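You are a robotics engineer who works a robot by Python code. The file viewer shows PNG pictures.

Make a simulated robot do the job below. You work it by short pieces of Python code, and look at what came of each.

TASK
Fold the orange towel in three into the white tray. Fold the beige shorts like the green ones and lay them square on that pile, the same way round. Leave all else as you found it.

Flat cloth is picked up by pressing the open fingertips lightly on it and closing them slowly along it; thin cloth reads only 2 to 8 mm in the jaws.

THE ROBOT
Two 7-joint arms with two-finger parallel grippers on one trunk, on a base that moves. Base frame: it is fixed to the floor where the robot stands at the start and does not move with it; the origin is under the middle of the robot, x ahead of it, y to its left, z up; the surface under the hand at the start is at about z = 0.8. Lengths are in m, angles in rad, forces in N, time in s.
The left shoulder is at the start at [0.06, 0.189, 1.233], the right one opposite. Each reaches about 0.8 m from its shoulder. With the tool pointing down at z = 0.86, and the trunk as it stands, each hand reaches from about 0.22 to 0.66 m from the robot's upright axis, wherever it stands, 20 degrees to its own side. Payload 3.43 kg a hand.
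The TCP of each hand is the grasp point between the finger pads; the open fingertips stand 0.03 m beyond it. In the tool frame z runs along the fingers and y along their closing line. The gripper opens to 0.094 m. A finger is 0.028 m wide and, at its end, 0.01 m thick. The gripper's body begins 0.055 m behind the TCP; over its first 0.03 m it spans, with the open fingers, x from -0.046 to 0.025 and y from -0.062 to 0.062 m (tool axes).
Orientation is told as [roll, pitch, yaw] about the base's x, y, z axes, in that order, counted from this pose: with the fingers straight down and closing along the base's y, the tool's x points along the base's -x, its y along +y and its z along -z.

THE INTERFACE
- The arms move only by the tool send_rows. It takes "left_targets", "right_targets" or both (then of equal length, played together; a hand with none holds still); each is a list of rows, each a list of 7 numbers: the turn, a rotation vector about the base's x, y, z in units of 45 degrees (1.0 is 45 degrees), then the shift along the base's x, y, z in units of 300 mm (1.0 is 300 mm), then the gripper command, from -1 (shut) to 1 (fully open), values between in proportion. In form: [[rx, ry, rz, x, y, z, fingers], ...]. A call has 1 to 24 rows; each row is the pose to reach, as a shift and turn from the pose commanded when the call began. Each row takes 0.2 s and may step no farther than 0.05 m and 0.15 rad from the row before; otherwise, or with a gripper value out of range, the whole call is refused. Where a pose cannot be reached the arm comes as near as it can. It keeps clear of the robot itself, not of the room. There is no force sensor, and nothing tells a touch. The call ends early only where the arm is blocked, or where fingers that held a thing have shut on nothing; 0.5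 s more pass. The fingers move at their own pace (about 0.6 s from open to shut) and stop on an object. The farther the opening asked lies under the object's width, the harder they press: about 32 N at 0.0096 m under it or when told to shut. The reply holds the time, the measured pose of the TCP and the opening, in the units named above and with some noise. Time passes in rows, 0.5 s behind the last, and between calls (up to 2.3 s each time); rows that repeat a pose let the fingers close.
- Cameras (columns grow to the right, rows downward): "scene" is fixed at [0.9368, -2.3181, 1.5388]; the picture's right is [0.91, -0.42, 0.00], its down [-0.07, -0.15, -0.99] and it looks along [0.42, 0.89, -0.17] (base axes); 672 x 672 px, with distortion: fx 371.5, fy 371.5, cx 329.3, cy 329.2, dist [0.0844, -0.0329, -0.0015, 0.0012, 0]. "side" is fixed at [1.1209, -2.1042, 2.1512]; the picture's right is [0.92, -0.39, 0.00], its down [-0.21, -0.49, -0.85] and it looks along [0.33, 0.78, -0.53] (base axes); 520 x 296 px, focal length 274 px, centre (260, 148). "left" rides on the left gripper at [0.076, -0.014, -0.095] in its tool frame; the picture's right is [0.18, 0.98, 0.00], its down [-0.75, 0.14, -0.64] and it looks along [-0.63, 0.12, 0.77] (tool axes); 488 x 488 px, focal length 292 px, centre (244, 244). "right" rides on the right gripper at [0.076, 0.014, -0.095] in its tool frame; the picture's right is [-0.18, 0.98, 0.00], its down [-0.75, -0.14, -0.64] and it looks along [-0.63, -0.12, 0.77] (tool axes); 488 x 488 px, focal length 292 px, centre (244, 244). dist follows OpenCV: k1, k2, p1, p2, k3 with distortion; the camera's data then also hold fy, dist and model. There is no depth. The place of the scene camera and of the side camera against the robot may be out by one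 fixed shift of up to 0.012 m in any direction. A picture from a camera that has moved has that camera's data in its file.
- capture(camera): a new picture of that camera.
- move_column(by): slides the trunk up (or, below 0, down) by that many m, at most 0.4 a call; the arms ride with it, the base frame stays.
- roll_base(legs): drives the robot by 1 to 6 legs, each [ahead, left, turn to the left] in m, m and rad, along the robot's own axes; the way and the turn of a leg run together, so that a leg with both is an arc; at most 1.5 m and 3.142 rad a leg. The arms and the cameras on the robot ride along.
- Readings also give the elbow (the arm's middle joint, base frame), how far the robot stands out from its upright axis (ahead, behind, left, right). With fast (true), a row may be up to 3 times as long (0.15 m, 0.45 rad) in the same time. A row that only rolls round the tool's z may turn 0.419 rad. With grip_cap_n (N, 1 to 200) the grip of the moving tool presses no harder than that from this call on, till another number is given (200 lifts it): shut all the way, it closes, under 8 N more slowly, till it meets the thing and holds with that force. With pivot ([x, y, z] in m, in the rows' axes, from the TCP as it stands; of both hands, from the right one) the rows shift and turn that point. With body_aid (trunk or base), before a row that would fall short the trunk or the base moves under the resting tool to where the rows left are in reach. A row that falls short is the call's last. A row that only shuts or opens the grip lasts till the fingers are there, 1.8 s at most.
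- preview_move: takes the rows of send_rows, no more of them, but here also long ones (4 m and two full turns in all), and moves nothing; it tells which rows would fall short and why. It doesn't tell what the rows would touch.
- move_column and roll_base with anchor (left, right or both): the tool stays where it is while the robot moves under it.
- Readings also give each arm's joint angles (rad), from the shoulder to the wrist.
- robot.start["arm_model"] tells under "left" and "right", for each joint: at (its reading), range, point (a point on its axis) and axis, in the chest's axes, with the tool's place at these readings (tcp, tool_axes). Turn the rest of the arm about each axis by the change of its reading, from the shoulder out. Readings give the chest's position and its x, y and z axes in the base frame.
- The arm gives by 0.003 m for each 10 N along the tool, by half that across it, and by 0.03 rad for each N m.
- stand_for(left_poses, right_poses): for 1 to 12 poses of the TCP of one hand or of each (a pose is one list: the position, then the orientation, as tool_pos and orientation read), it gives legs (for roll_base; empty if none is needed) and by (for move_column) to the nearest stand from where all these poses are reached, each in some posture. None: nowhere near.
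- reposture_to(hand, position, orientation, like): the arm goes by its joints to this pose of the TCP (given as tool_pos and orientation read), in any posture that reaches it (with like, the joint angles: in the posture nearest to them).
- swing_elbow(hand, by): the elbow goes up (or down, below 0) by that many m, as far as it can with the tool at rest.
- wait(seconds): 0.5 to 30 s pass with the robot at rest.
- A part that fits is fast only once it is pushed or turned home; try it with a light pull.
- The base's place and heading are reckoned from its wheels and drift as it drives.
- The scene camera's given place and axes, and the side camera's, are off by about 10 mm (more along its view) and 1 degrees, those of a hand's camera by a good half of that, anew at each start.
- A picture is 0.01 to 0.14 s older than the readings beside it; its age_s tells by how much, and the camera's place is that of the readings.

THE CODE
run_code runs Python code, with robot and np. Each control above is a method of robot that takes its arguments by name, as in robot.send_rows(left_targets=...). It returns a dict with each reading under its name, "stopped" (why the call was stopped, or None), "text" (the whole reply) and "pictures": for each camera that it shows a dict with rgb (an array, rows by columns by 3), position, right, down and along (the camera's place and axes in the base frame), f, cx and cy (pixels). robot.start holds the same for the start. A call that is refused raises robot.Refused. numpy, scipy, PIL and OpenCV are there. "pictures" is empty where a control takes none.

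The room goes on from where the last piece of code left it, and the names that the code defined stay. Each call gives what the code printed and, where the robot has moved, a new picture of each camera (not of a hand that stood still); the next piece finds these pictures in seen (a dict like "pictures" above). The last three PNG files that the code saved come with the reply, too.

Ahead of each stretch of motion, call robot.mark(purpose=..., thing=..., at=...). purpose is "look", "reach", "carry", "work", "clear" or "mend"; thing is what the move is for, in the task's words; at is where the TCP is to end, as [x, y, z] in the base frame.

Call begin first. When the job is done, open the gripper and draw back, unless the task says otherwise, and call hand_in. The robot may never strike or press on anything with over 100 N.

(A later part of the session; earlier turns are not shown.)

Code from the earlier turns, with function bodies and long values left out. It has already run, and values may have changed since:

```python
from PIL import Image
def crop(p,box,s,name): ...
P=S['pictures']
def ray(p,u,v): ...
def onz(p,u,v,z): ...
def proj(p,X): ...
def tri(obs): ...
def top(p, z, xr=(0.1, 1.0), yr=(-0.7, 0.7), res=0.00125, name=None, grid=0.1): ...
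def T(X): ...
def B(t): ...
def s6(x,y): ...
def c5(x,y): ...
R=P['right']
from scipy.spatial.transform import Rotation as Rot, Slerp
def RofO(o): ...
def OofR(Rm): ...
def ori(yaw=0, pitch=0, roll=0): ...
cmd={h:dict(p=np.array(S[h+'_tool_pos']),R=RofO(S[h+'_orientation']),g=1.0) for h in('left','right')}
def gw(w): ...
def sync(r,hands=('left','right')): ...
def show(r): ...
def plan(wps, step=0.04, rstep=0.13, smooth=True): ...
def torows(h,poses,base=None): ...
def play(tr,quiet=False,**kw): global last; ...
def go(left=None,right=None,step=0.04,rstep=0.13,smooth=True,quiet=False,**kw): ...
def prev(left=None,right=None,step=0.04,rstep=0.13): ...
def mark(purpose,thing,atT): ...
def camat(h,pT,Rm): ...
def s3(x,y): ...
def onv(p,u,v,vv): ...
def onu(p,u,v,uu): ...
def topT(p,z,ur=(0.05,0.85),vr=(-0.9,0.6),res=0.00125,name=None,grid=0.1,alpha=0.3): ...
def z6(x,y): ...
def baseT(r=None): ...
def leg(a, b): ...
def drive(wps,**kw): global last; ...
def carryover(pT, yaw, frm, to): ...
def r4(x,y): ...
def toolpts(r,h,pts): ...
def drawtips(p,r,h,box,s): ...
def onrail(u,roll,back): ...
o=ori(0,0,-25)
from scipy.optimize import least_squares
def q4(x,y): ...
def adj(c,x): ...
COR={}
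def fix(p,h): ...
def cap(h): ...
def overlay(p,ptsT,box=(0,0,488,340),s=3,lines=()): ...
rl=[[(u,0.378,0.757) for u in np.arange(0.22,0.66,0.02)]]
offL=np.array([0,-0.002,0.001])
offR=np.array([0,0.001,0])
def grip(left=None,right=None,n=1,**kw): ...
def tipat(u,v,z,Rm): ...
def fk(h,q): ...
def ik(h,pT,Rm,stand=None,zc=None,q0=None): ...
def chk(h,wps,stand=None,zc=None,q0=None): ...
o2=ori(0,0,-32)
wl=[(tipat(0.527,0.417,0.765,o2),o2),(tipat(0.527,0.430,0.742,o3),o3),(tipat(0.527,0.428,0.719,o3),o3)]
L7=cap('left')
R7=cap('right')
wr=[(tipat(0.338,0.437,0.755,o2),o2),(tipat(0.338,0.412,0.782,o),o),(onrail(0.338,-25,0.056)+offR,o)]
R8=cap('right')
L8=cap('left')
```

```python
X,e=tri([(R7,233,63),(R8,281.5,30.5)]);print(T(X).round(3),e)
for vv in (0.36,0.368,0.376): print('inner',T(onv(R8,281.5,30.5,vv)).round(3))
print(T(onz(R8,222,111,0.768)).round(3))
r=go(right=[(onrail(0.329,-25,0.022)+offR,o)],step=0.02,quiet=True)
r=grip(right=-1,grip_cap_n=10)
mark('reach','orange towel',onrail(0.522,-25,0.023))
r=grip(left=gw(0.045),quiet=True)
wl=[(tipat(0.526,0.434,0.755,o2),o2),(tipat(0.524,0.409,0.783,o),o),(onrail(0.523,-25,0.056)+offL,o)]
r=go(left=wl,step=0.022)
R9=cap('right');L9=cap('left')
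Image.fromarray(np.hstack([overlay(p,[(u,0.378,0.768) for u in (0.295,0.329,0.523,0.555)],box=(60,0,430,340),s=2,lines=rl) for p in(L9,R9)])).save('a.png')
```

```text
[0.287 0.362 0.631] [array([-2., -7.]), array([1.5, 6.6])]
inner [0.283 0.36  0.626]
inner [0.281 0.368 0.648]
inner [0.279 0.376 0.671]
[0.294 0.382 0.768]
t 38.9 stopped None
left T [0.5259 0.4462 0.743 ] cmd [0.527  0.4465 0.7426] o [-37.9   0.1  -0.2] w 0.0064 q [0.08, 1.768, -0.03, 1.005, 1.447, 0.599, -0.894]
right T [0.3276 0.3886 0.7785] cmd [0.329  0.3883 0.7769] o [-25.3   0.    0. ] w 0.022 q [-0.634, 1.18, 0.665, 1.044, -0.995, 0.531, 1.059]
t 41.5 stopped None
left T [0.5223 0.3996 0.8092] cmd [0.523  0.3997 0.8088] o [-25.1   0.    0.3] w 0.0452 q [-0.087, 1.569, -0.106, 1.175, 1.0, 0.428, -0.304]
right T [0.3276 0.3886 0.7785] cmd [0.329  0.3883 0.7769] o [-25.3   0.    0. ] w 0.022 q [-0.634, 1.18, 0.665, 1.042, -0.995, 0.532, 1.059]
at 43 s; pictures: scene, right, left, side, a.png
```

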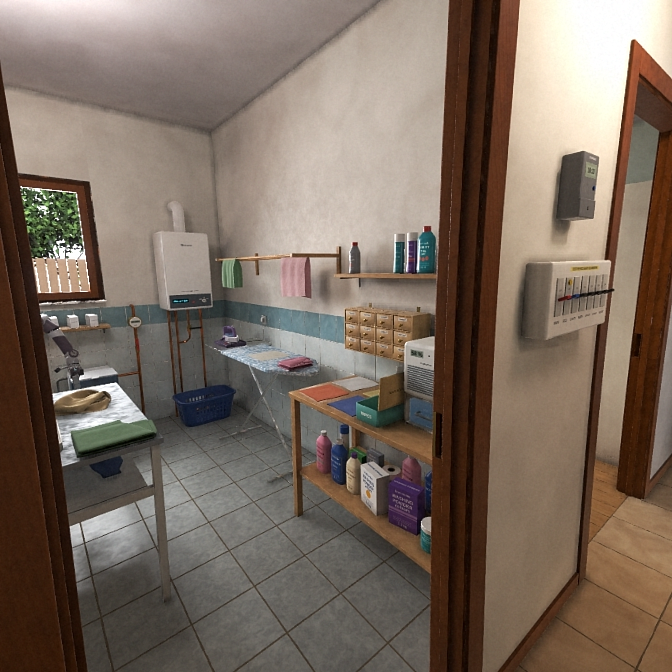

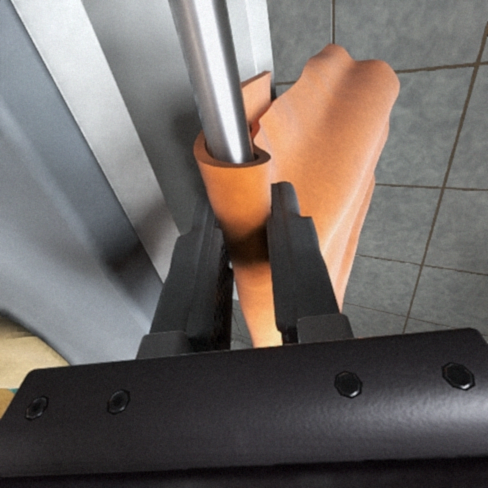

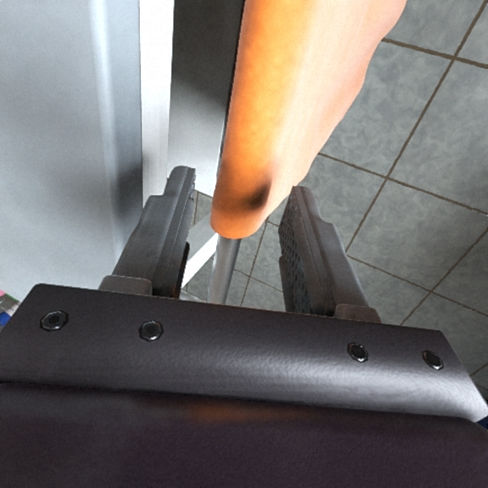

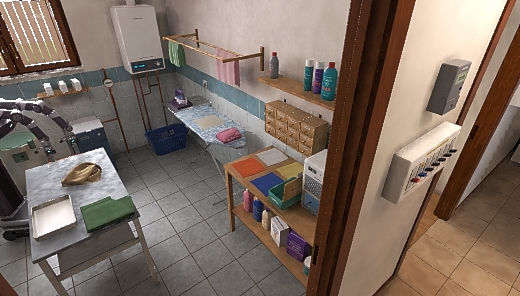

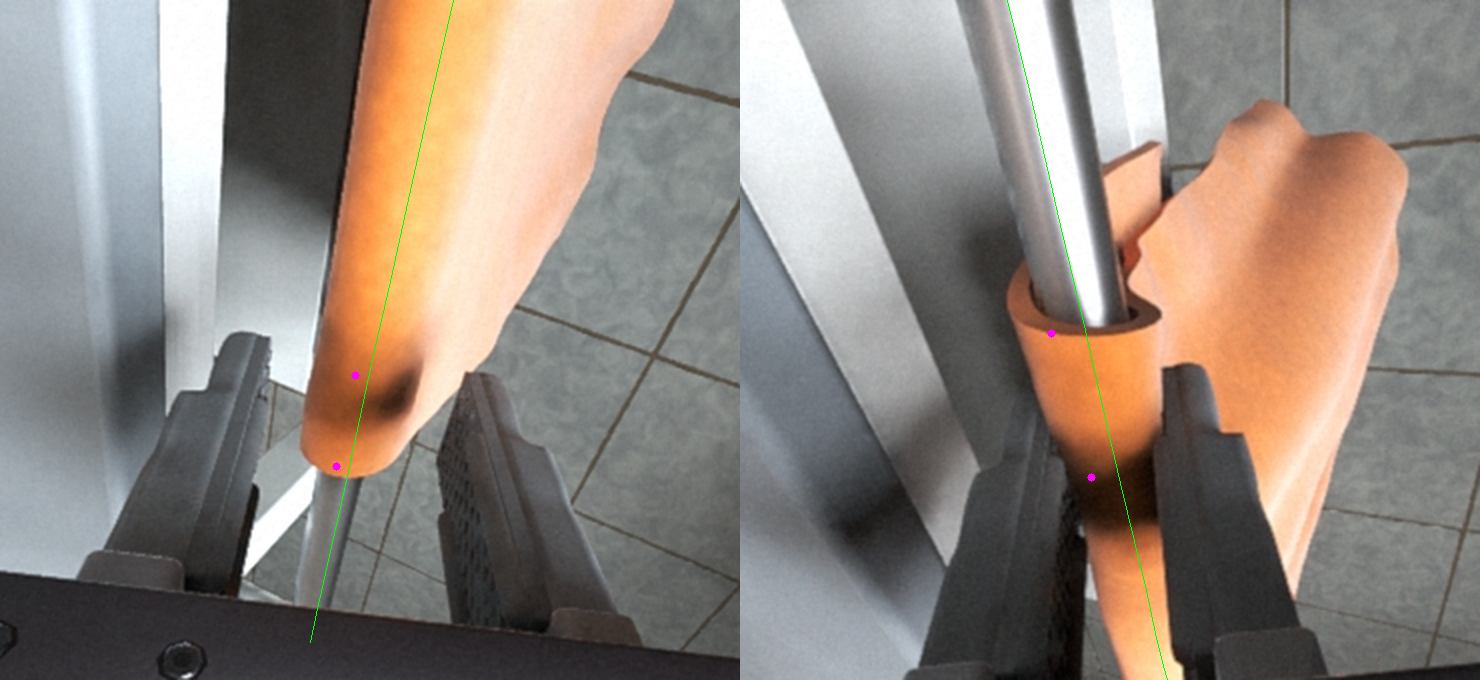

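```python
r=go(left=[(onrail(0.525,-25,0.022)+offL,o)],step=0.02,quiet=True)
r=grip(left=-1,grip_cap_n=10)
mark('carry','orange towel',(0.25,-0.36,1.2))
r=go(left=[(onrail(0.525,-25,0.05)+offL,o)],right=[(onrail(0.329,-25,0.05)+offR,o)],step=0.006)
def avg(cam,n=6):
    ps=[robot.capture(camera=cam)['pictures'][cam] for i in range(n)]
    q=dict(ps[0]);q['rgb']=np.mean([p['rgb'].astype(float) for p in ps],0).round().astype(np.uint8);return q
SD=avg('side')
crop(SD,(15,140,150,275),10,'a.png')
```

```text
t 49.0 stopped None
left T [0.5244 0.3857 0.7777] cmd [0.525  0.3853 0.7779] o [-24.7   0.    0.1] w 0.022 q [-0.11, 1.726, -0.145, 0.983, 0.862, 0.463, -0.136]
right T [0.3277 0.3887 0.7785] cmd [0.329  0.3883 0.7769] o [-25.3   0.    0. ] w 0.022 q [-0.634, 1.18, 0.665, 1.042, -0.995, 0.532, 1.059]
t 51.3 stopped None
left T [0.5248 0.3972 0.8035] cmd [0.525  0.3971 0.8033] o [-24.9  -0.1   0.2] w 0.0055 q [-0.091, 1.595, -0.106, 1.126, 0.953, 0.435, -0.253]
right T [0.3275 0.4007 0.8036] cmd [0.329  0.4001 0.8023] o [-25.1   0.    0.1] w 0.013 q [-0.661, 1.086, 0.681, 1.115, -0.967, 0.536, 1.056]
at 52 s; pictures: scene, right, left, side, a.png
```

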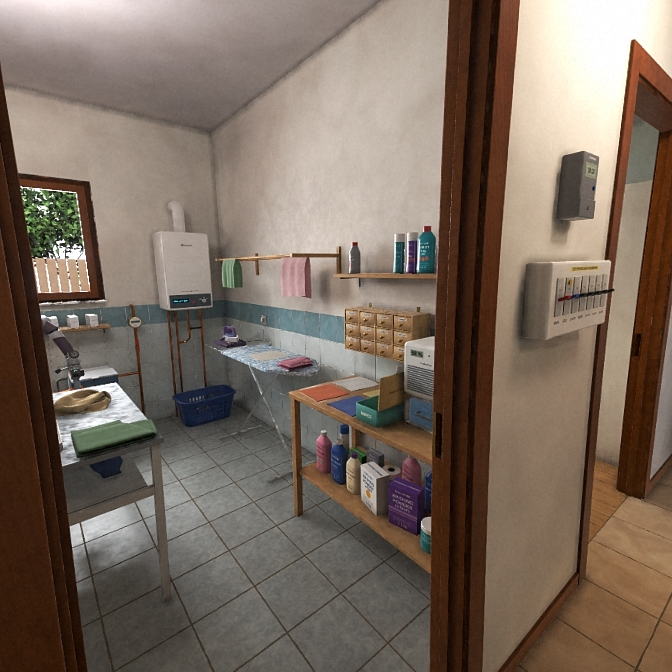

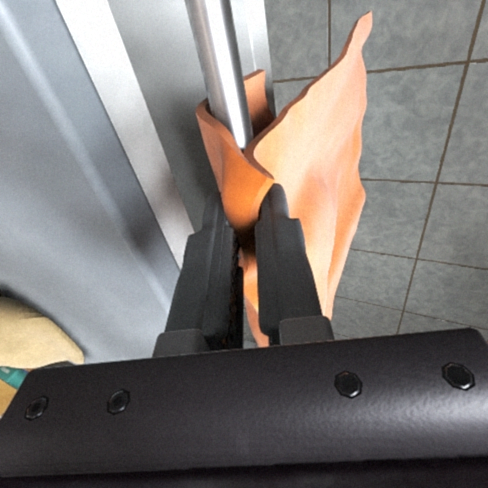

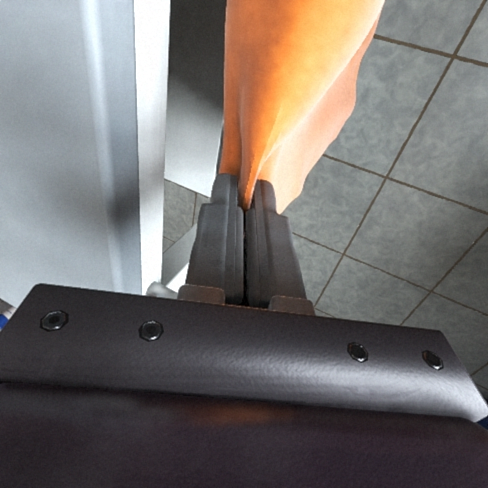

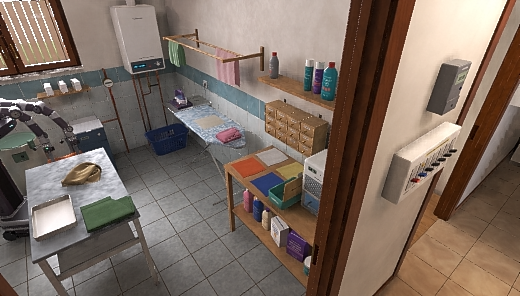

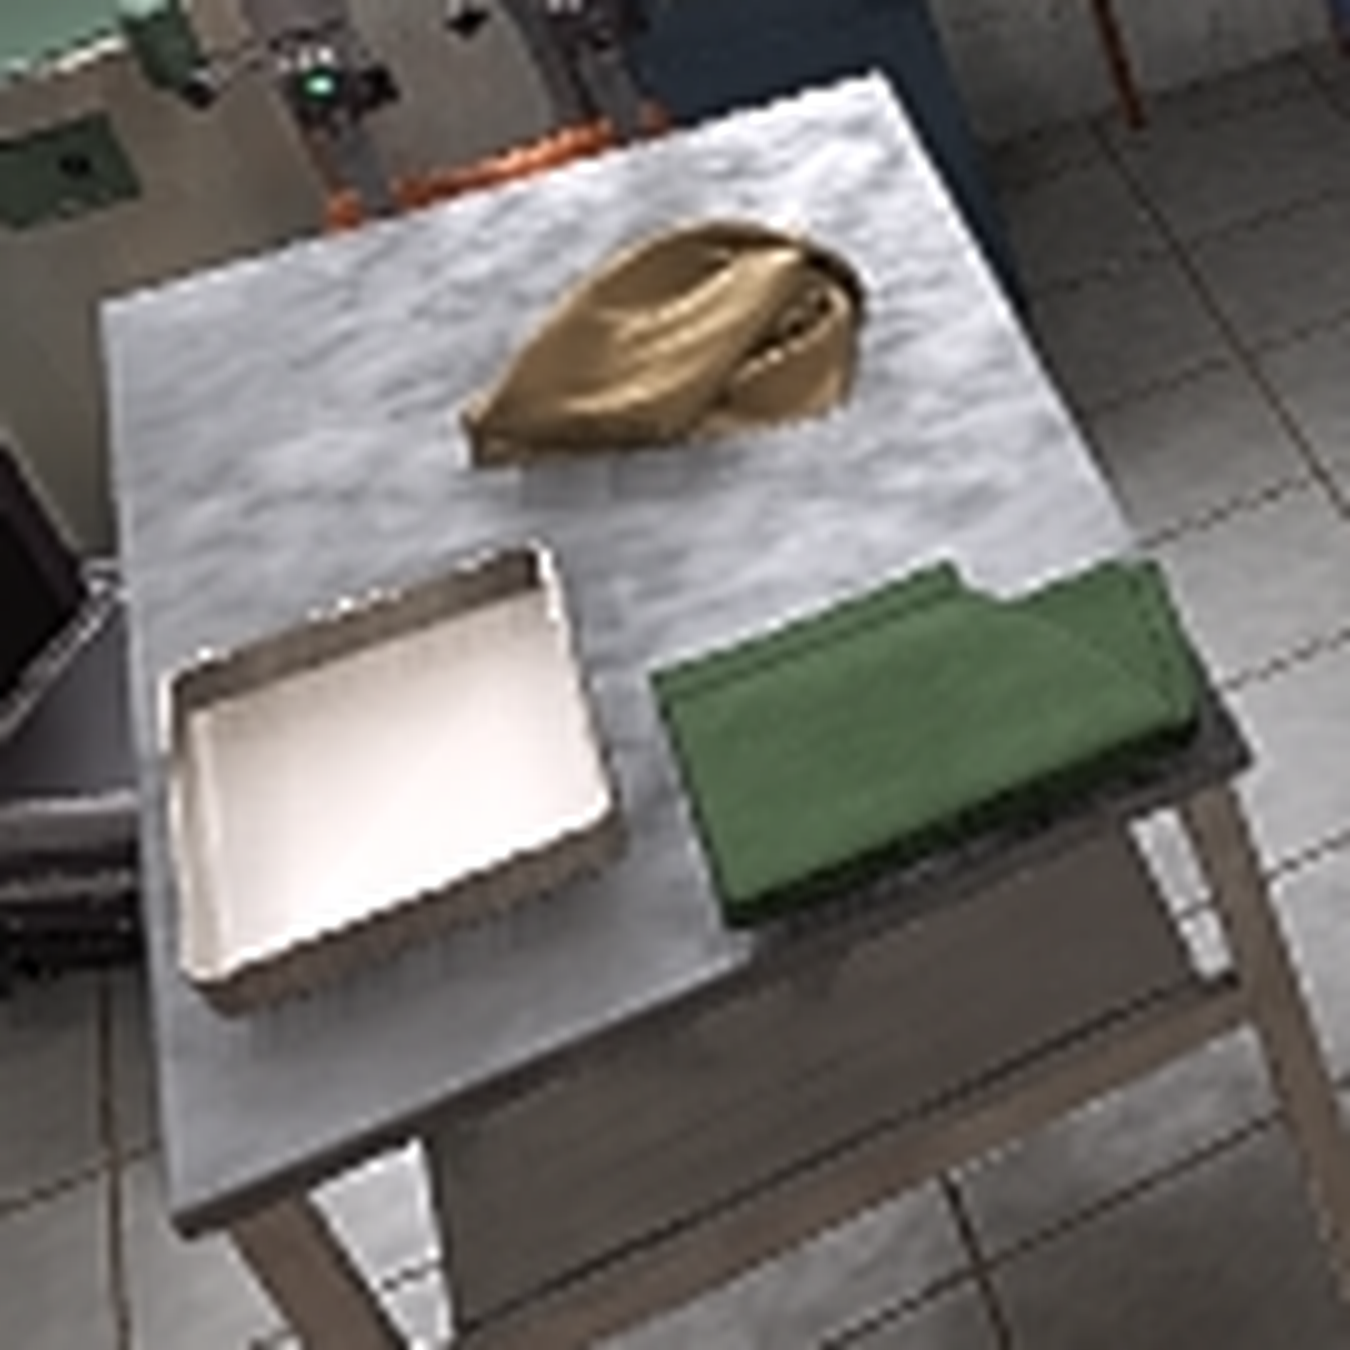

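```python
def d10(x,y): return (15+x/10-0.5,140+y/10-0.5)
obs=np.array([d10(100,303),d10(878,68),d10(1250,750),d10(175,1213)])
def adjg(p,x):
    q=dict(p);c=adj({k:np.array(p[k]) for k in('position','right','down','along')},x)
    for k in('position','right','down','along'): q[k]=c[k]
    return q
def f(x):
    c=B(np.array([[0.135,0.326,0.8],[0.733,0.326,0.8],[0.733,x[6],0.8],[0.135,x[6],0.8]]))
    return np.r_[((proj(adjg(SD,x[:6]),c)-obs)/0.4).ravel(),x[:3]/0.012,x[3:6]/0.017]
s=least_squares(f,np.r_[np.zeros(6),-0.78]);COR['side']=s.x[:6];print(s.x.round(4),s.fun.round(1))
SDc=adjg(SD,COR['side'])
for zz in (0.835,0.845):
    print(zz,[T(onz(SDc,*d10(*q),zz)).round(3) for q in[(160,680),(543,535),(615,812),(190,990)]])
print('floor',[T(onz(SDc,*d10(*q),0.805)).round(3) for q in[(205,712),(535,588)]],'outer foot',[T(onz(SDc,*d10(*q),0.8)).round(3) for q in[(225,1018),(620,850)]])
print('green',[T(onz(SDc,*d10(*q),0.825)).round(3) for q in[(650,678),(950,560),(1000,603),(1155,560),(1200,712),(722,905)]])
Rc=fix(R,'right')
a=topT(SDc,0.84,ur=(0.1,0.8),vr=(-0.82,-0.2),res=0.001,grid=0.05);b=topT(Rc,0.84,ur=(0.1,0.8),vr=(-0.82,-0.2),res=0.001,grid=0.05)
Image.fromarray(np.hstack([a,b])).save('a.png')
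stT=(-0.11,-0.46,0)
for zc in (1.30,1.34):
  print(zc)
  for h,dv in(('left',0.098),('right',-0.098)):
    chk(h,[((0.25,-0.46+dv,1.22),ori(90)),((0.36,-0.46+dv,1.17),ori(90)),((0.2,-0.46+dv,0.99),ori(90)),((0.36,-0.46+dv,0.85),ori(90,0,-35))],stT,zc,q0=[0,0.4,0.4,1.8,0,0.5,1.5])
print(T(ori(90,0,-35)[:,2]))
```

```text
[-1.800e-03 -8.400e-03 -1.960e-02 -5.000e-04  1.260e-02  4.900e-03
 -7.685e-01] [ 0.  -0.5  1.   0.6 -0.  -1.7 -0.6  1.2 -0.2 -0.7 -1.6 -0.   0.7  0.3]
0.835 [array([ 0.162, -0.297,  0.835]), array([ 0.389, -0.286,  0.835]), array([ 0.387, -0.62 ,  0.835]), array([ 0.162, -0.625,  0.835])]
0.845 [array([ 0.165, -0.312,  0.845]), array([ 0.39 , -0.302,  0.845]), array([ 0.388, -0.633,  0.845]), array([ 0.165, -0.638,  0.845])]
floor [array([ 0.176, -0.308,  0.805]), array([ 0.372, -0.303,  0.805])] outer foot [array([ 0.168, -0.619,  0.8  ]), array([ 0.379, -0.615,  0.8  ])]
green [array([ 0.424, -0.484,  0.825]), array([ 0.616, -0.481,  0.825]), array([ 0.633, -0.551,  0.825]), array([ 0.733, -0.572,  0.825]), array([ 0.712, -0.747,  0.825]), array([ 0.425, -0.736,  0.825])]
1.3
left [ 0.25  -0.362  1.22 ] [-0.29  0.07  0.3   2.    0.    0.77  1.86] OK
left [ 0.36  -0.362  1.17 ] [-0.22  0.47  0.25  1.62  0.    0.8   1.79] OK
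left [ 0.2   -0.362  0.99 ] [-0.34  0.53  0.66  1.98 -0.04 -0.02  1.96] OK
left [ 0.36  -0.362  0.85 ] [-0.3   1.18  0.63  1.41  0.27 -0.68  1.61] OK
right [ 0.25  -0.558  1.22 ] [-0.29  0.08  0.3   2.   -0.    0.77 -1.28] OK
right [ 0.36  -0.558  1.17 ] [-0.22  0.47  0.25  1.62 -0.    0.8  -1.35] OK
right [ 0.2   -0.558  0.99 ] [-0.35  0.49  0.71  1.95 -0.   -0.01 -1.22] OK
right [ 0.36  -0.558  0.85 ] [-0.3   1.16  0.68  1.37  0.28 -0.67 -1.54] OK
1.34
left [ 0.25  -0.362  1.22 ] [-0.29  0.13  0.36  2.01  0.    0.64  1.86] OK
left [ 0.36  -0.362  1.17 ] [-0.22  0.54  0.29  1.62  0.    0.7   1.79] OK
left [ 0.2   -0.362  0.99 ] [-0.34  0.63  0.74  1.86 -0.01 -0.08  1.93] OK
left [ 0.36  -0.362  0.85 ] [-0.3   1.32  0.64  1.25  0.28 -0.66  1.6 ] OK
right [ 0.25  -0.558  1.22 ] [-0.29  0.13  0.36  2.01 -0.    0.64 -1.28] OK
right [ 0.36  -0.558  1.17 ] [-0.22  0.54  0.29  1.62 -0.    0.7  -1.35] OK
right [ 0.2   -0.558  0.99 ] [-0.35  0.63  0.74  1.86 -0.   -0.08 -1.22] OK
right [ 0.36  -0.558  0.85 ] [-0.3   1.31  0.64  1.24  0.28 -0.66 -1.54] OK
[ 5.73576436e-01 -4.65175355e-17 -8.19152044e-01]
at 52 s; pictures: a.png
```

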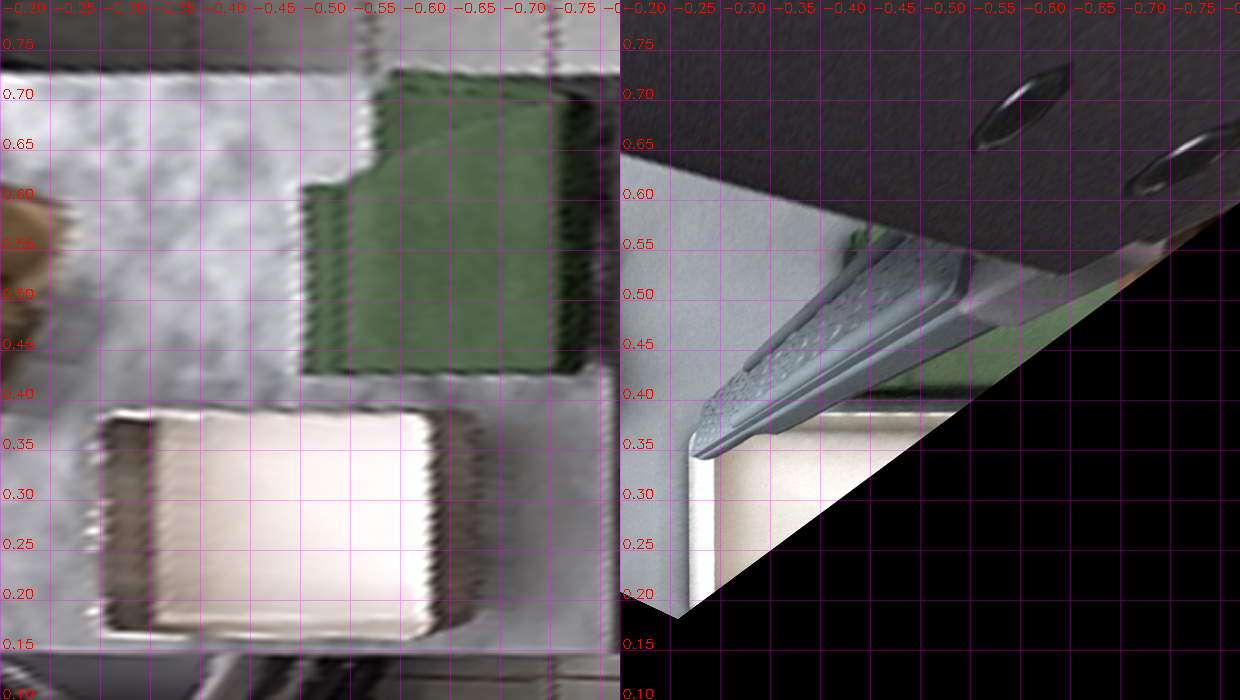

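```python
from scipy.interpolate import PchipInterpolator
def bi(keys,posef,step=0.04,rstep=0.13,n=200):
    # keys: rows of parameters; posef(params)->{hand:(pT,R,g)}; resampled evenly into rows
    keys=np.array(keys,float)
    def dist(a,b): return max(max(np.linalg.norm(np.array(a[h][0])-b[h][0])/step,Rot.from_matrix(a[h][1]@b[h][1].T).magnitude()/rstep) for h in a)
    ps=[posef(k) for k in keys]; s=np.r_[0,np.cumsum([max(dist(a,b),1e-3) for a,b in zip(ps[:-1],ps[1:])])]
    F=PchipInterpolator(s,keys); ts=np.linspace(0,s[-1],n); ps=[posef(F(t)) for t in ts]
    c=np.r_[0,np.cumsum([dist(a,b)+1e-6 for a,b in zip(ps[:-1],ps[1:])])]; N=max(1,int(np.ceil(c[-1])))
    x=np.linspace(0,1,N+3)[1:]; e=1.5/(N+2)   # soft start and end
    vel=np.minimum(1,np.minimum(np.linspace(0,1,400),np.linspace(1,0,400))/e+0.15); pos=np.cumsum(vel);pos/=pos[-1]
    out={h:[] for h in ps[0]}
    for xi in x:
        q=posef(F(np.interp(np.interp(xi,np.linspace(0,1,400),pos)*c[-1],c,ts)))
        for h in q: out[h].append((B(q[h][0]),q[h][1],q[h][2]))
    return out
def chktr(tr,stand=None,zc=None,every=2):
    for h in tr:
        q0=None;bad=[]
        for i in list(range(0,len(tr[h]),every))+[len(tr[h])-1]:
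            p,Rm,g=tr[h][i];q0,e,er=ik(h,T(p),Rm,stand,zc,q0)
            if e>0.001 or er>0.005: bad.append((i,round(e,3),round(er,3)))
        print(h,len(tr[h]),'rows; end q',q0.round(2),'short:',bad)
def towelpose(k):
    u,v,z,al,sep,roll=k[:6];d=np.array([np.cos(np.radians(al)),np.sin(np.radians(al)),0]);c=np.array([u,v,z]);Rm=ori(al,0,roll)
    return {'left':(c+d*sep/2,Rm,-1),'right':(c-d*sep/2,Rm,-1)}
r=robot.move_column(by=0.08);last=r;sync(r);show(r)
stT=(-0.10,-0.458,0)
c1,a1=carryover((0.28,-0.458,1.21),90,baseT(),stT);print(c1,a1)
pl,pr=T(cmd['left']['p']),T(cmd['right']['p']);c0=(pl+pr)/2;a0=np.degrees(np.arctan2(*(pl-pr)[[1,0]]))
tr=bi([[*c0,a0,np.linalg.norm(pl-pr),-25],[0.42,0.41,0.98,0,0.196,-12],[0.385,0.43,1.11,15,0.196,0],[*c1,a1,0.196,0]],towelpose,step=0.035,rstep=0.11)
chktr(tr)
```

```text
t 54.0 stopped None
left T [0.5245 0.3969 0.883 ] cmd [0.5245 0.3969 0.883 ] o [-24.8   0.    0.1] w 0.0061 q [-0.091, 1.595, -0.099, 1.122, 0.951, 0.436, -0.253]
right T [0.3281 0.4008 0.8828] cmd [0.3281 0.4008 0.8828] o [-25.1   0.    0.1] w 0.013 q [-0.661, 1.103, 0.644, 1.143, -0.979, 0.531, 1.072]
(np.float64(0.308574146479237), np.float64(0.4387861039329035), 1.21) 60.63120998805935
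left 17 rows; end q [-0.27  0.42 -0.17  2.21  0.    0.68  1.84] short: []
right 17 rows; end q [-0.28  0.18  0.29  1.96 -0.    0.72 -1.29] short: []
at 54 s; pictures: scene, right, left, side
```

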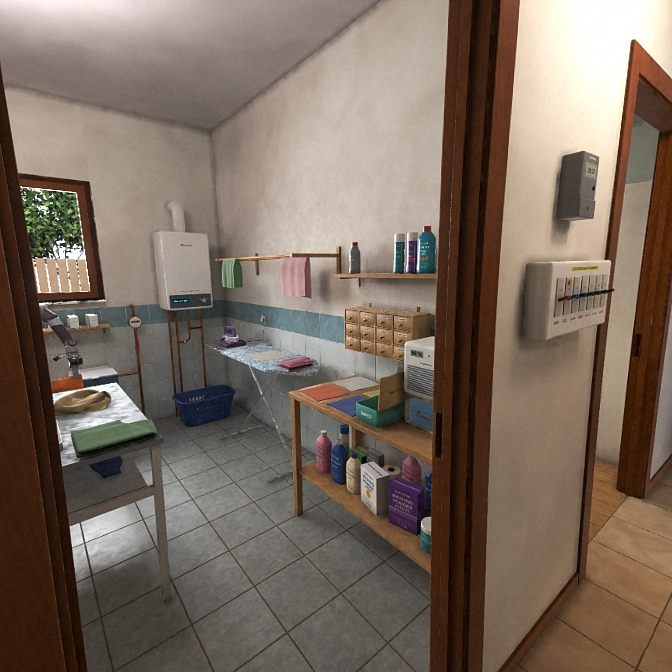

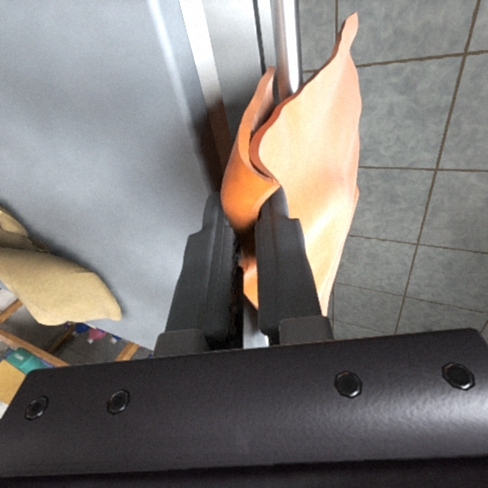

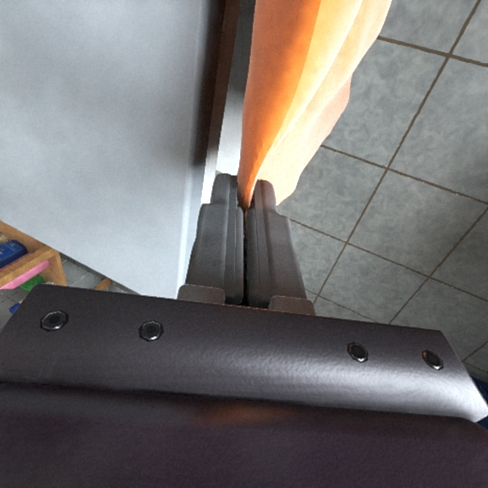

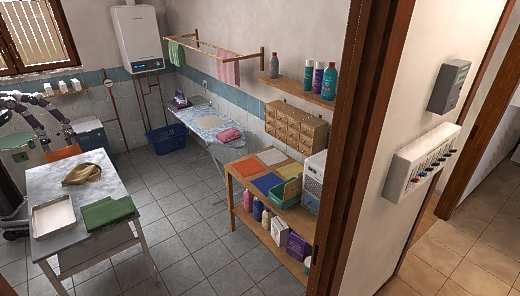

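```python
r=play(tr,grip_cap_n=25)
crop(seen['side'],(0,80,130,220),8,'a.png')
```

```text
t 59.9 stopped None
left T [0.3561 0.5237 1.2105] cmd [0.3566 0.5242 1.21  ] o [-0.2  0.1 60.4] w 0.0049 q [-0.276, 0.37, -0.103, 2.197, 0.0, 0.67, 1.841]
right T [0.2608 0.3526 1.2106] cmd [0.2605 0.3534 1.21  ] o [ 0.1  0.2 60.4] w 0.011 q [-0.283, 0.201, 0.229, 2.002, -0.005, 0.71, -1.281]
at 60 s; pictures: scene, right, left, side, a.png
```

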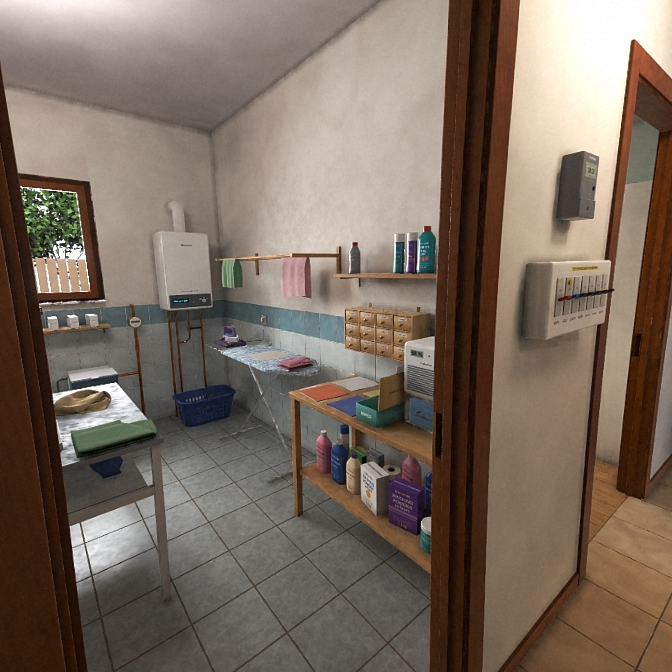

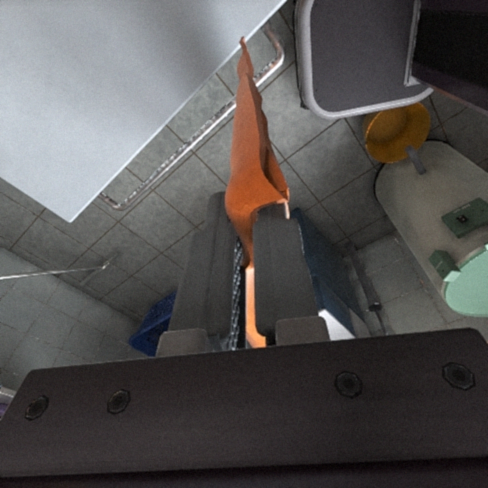

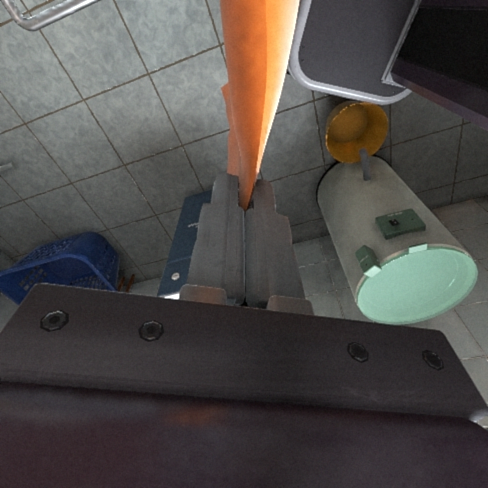

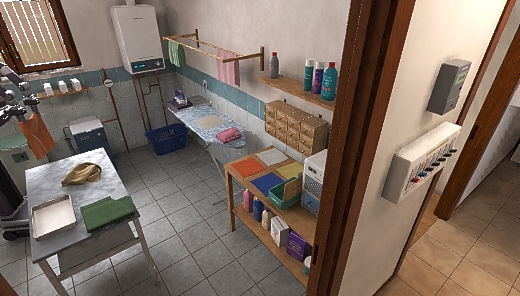

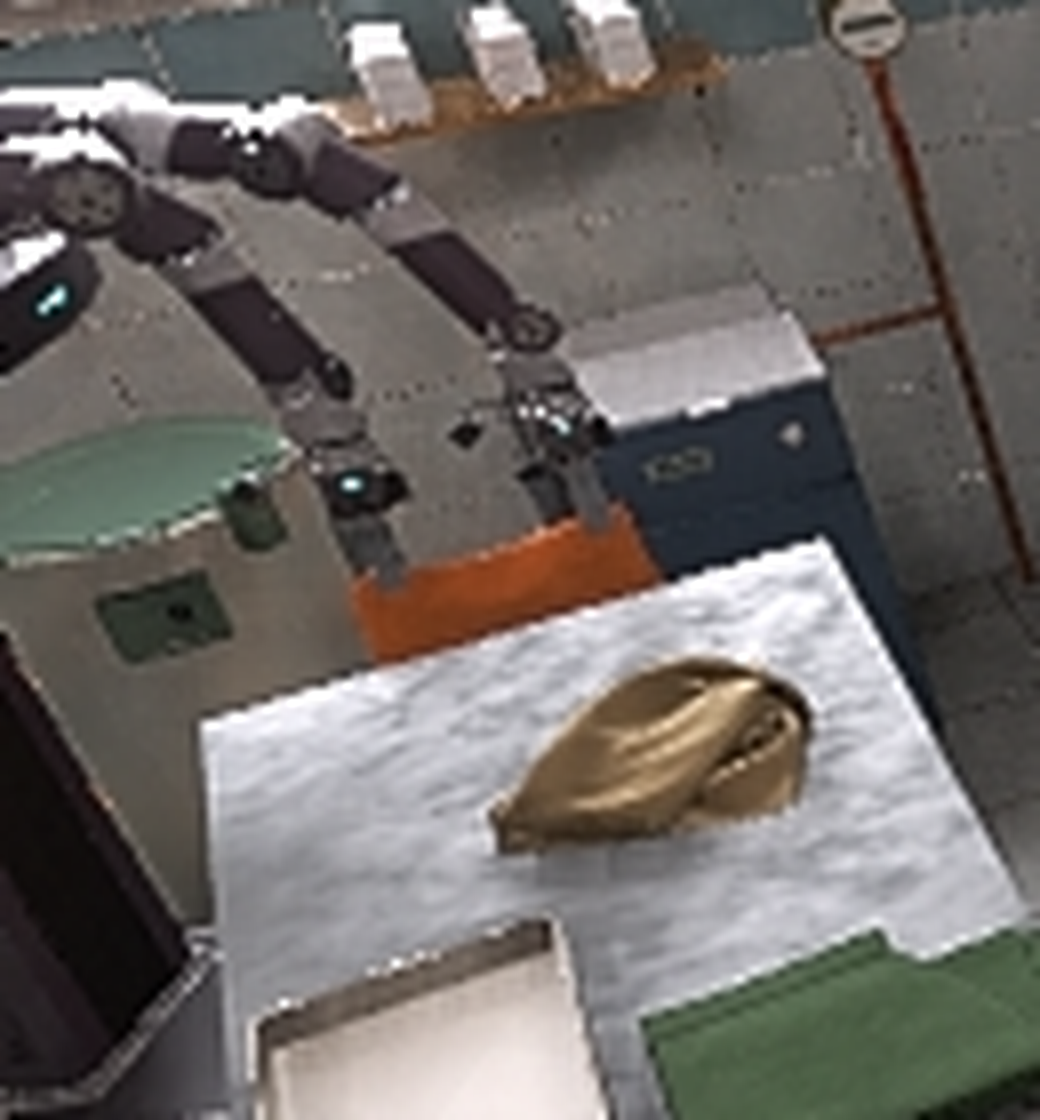

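```python
Lc=fix(seen['left'],'left');Rc=fix(seen['right'],'right')
a=topT(Lc,0.12,ur=(-0.45,0.5),vr=(0.2,1.3),res=0.0015);b=topT(Rc,0.12,ur=(-0.45,0.5),vr=(0.2,1.3),res=0.0015)
c=topT(adjg(P['side'],COR['side']),0.12,ur=(-0.45,0.5),vr=(0.2,1.3),res=0.0015);d=topT(Rc,0.25,ur=(-0.45,0.5),vr=(0.2,1.3),res=0.0015)
Image.fromarray(np.vstack([np.hstack([a,b]),np.hstack([c,d])])).save('a.png')
SD2=adjg(avg('side'),COR['side'])
pl,pr=T(cmd['left']['p']),T(cmd['right']['p']);dd=(pl-pr)/np.linalg.norm(pl-pr)
lines=[[pr-dd*0.034+[0,0,-0.012-hh],pl+dd*0.032+[0,0,-0.012-hh]] for hh in(0,0.15,0.3,0.35)]
Image.fromarray(overlay(SD2,[],box=(0,90,80,175),s=12,lines=lines)).save('b.png')
```

```text
at 61 s; pictures: a.png, b.png
```

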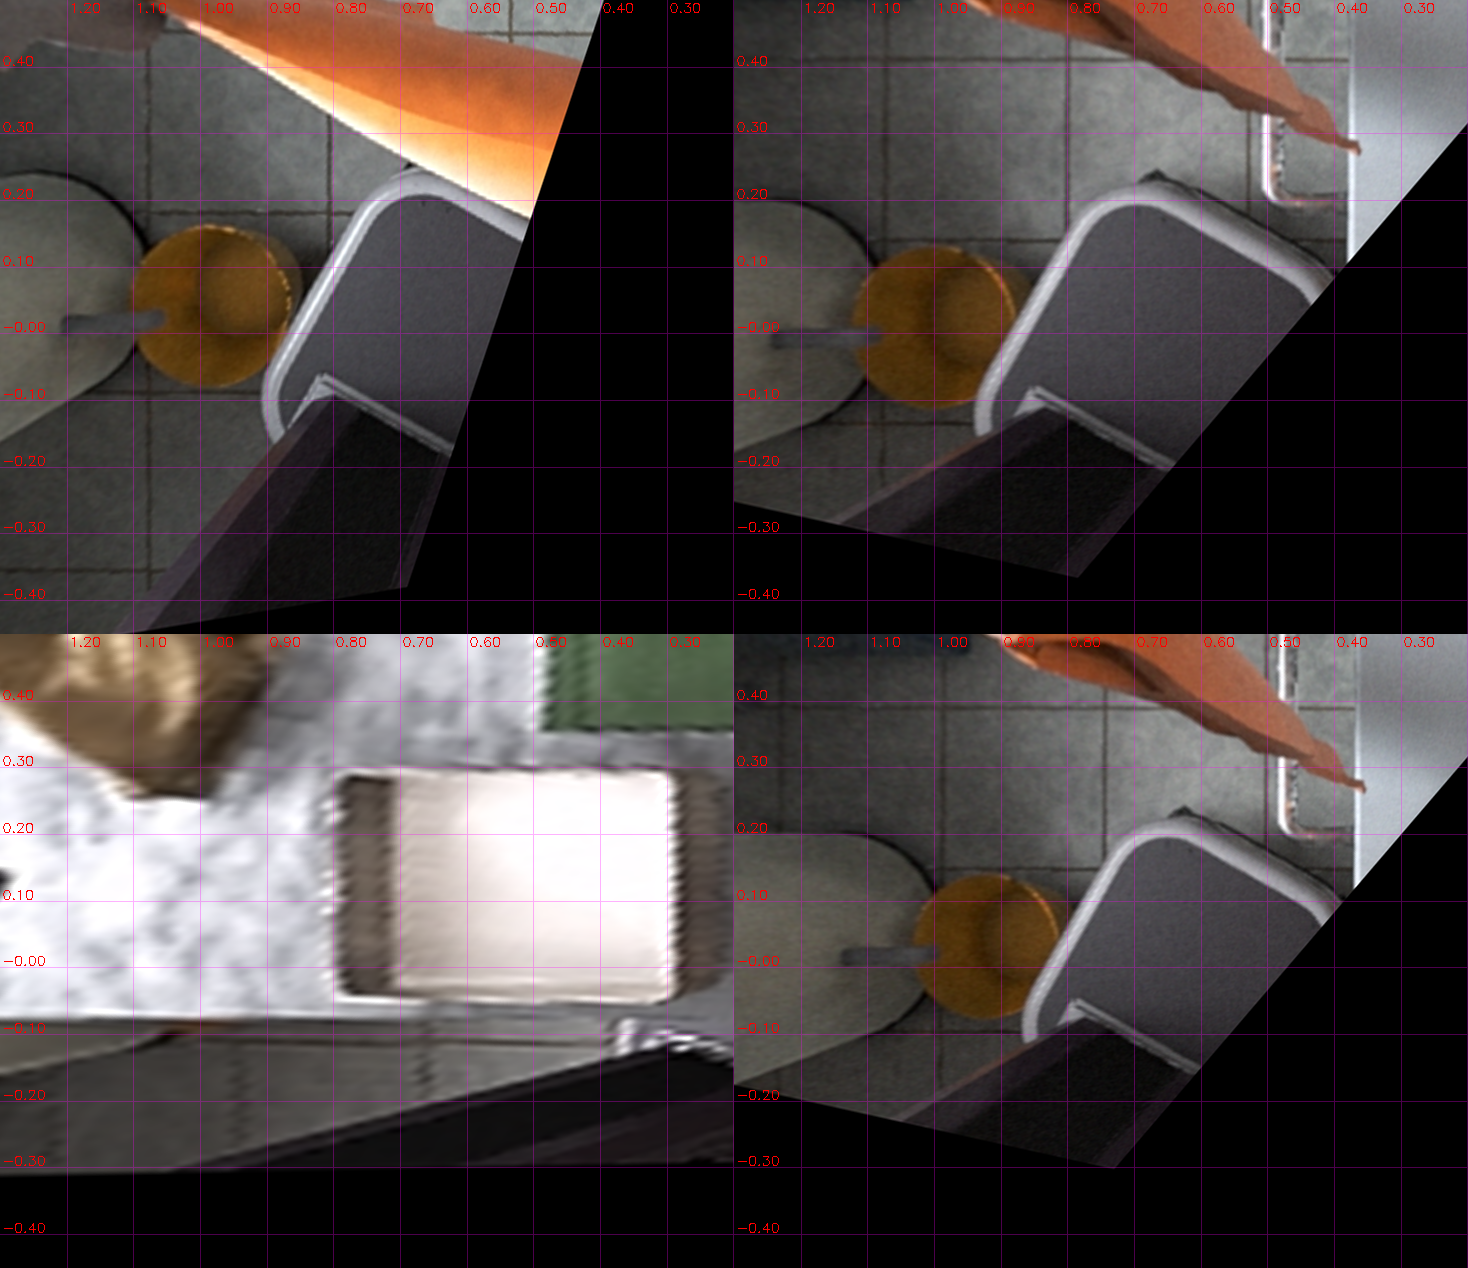

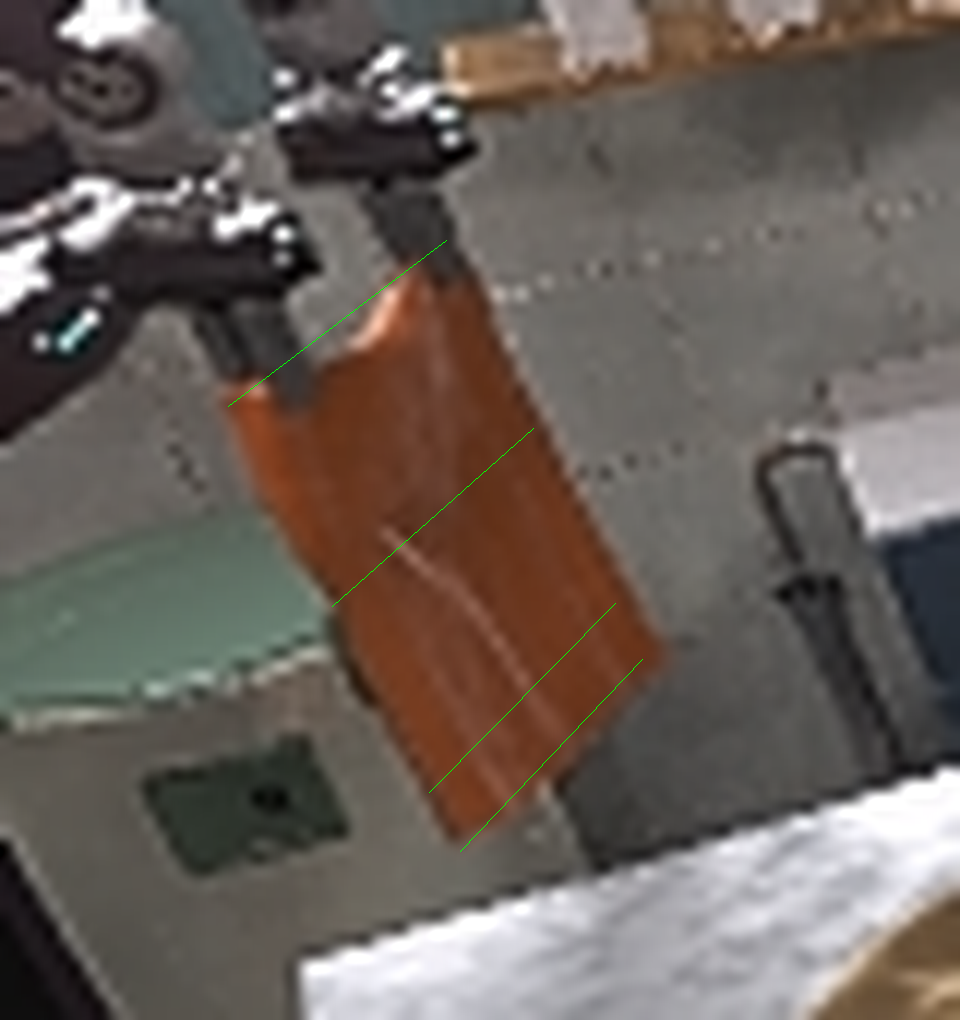

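```python
mark('carry','orange towel',(0.27,-0.36,1.24))
pl,pr=T(cmd['left']['p']),T(cmd['right']['p'])
r=go([(pl+[0,0,0.03],)],[(pr+[0,0,0.03],)],step=0.015,quiet=True)
r=drive([(-0.13,0.50,0),(-0.11,-0.458,0)])
r=robot.wait(seconds=1.0);last=r
La=cap('left');Ra=cap('right');SD3=adjg(avg('side'),COR['side'])
a=topT(La,0.84,ur=(0.1,0.75),vr=(-0.75,0.25),res=0.00125,grid=0.05);b=topT(Ra,0.84,ur=(0.1,0.75),vr=(-0.75,0.25),res=0.00125,grid=0.05)
Image.fromarray(np.vstack([a,b])).save('a.png')
crop(SD3,(0,120,140,270),7,'b.png')
```

```text
base [-0.112 -0.462 -0.606] None
t 69.5 stopped None
left T [ 0.2681 -0.3684  1.2409] cmd [ 0.2681 -0.3684  1.2409] o [-0.2  0.1 89.2] w 0.0049 q [-0.276, 0.325, -0.136, 2.169, 0.0, 0.778, 1.843]
right T [ 0.2659 -0.5647  1.2403] cmd [ 0.2659 -0.5647  1.2403] o [ 0.1  0.2 89.1] w 0.011 q [-0.281, 0.159, 0.188, 1.986, -0.005, 0.81, -1.281]
at 71 s; pictures: scene, right, left, side, a.png, b.png
```

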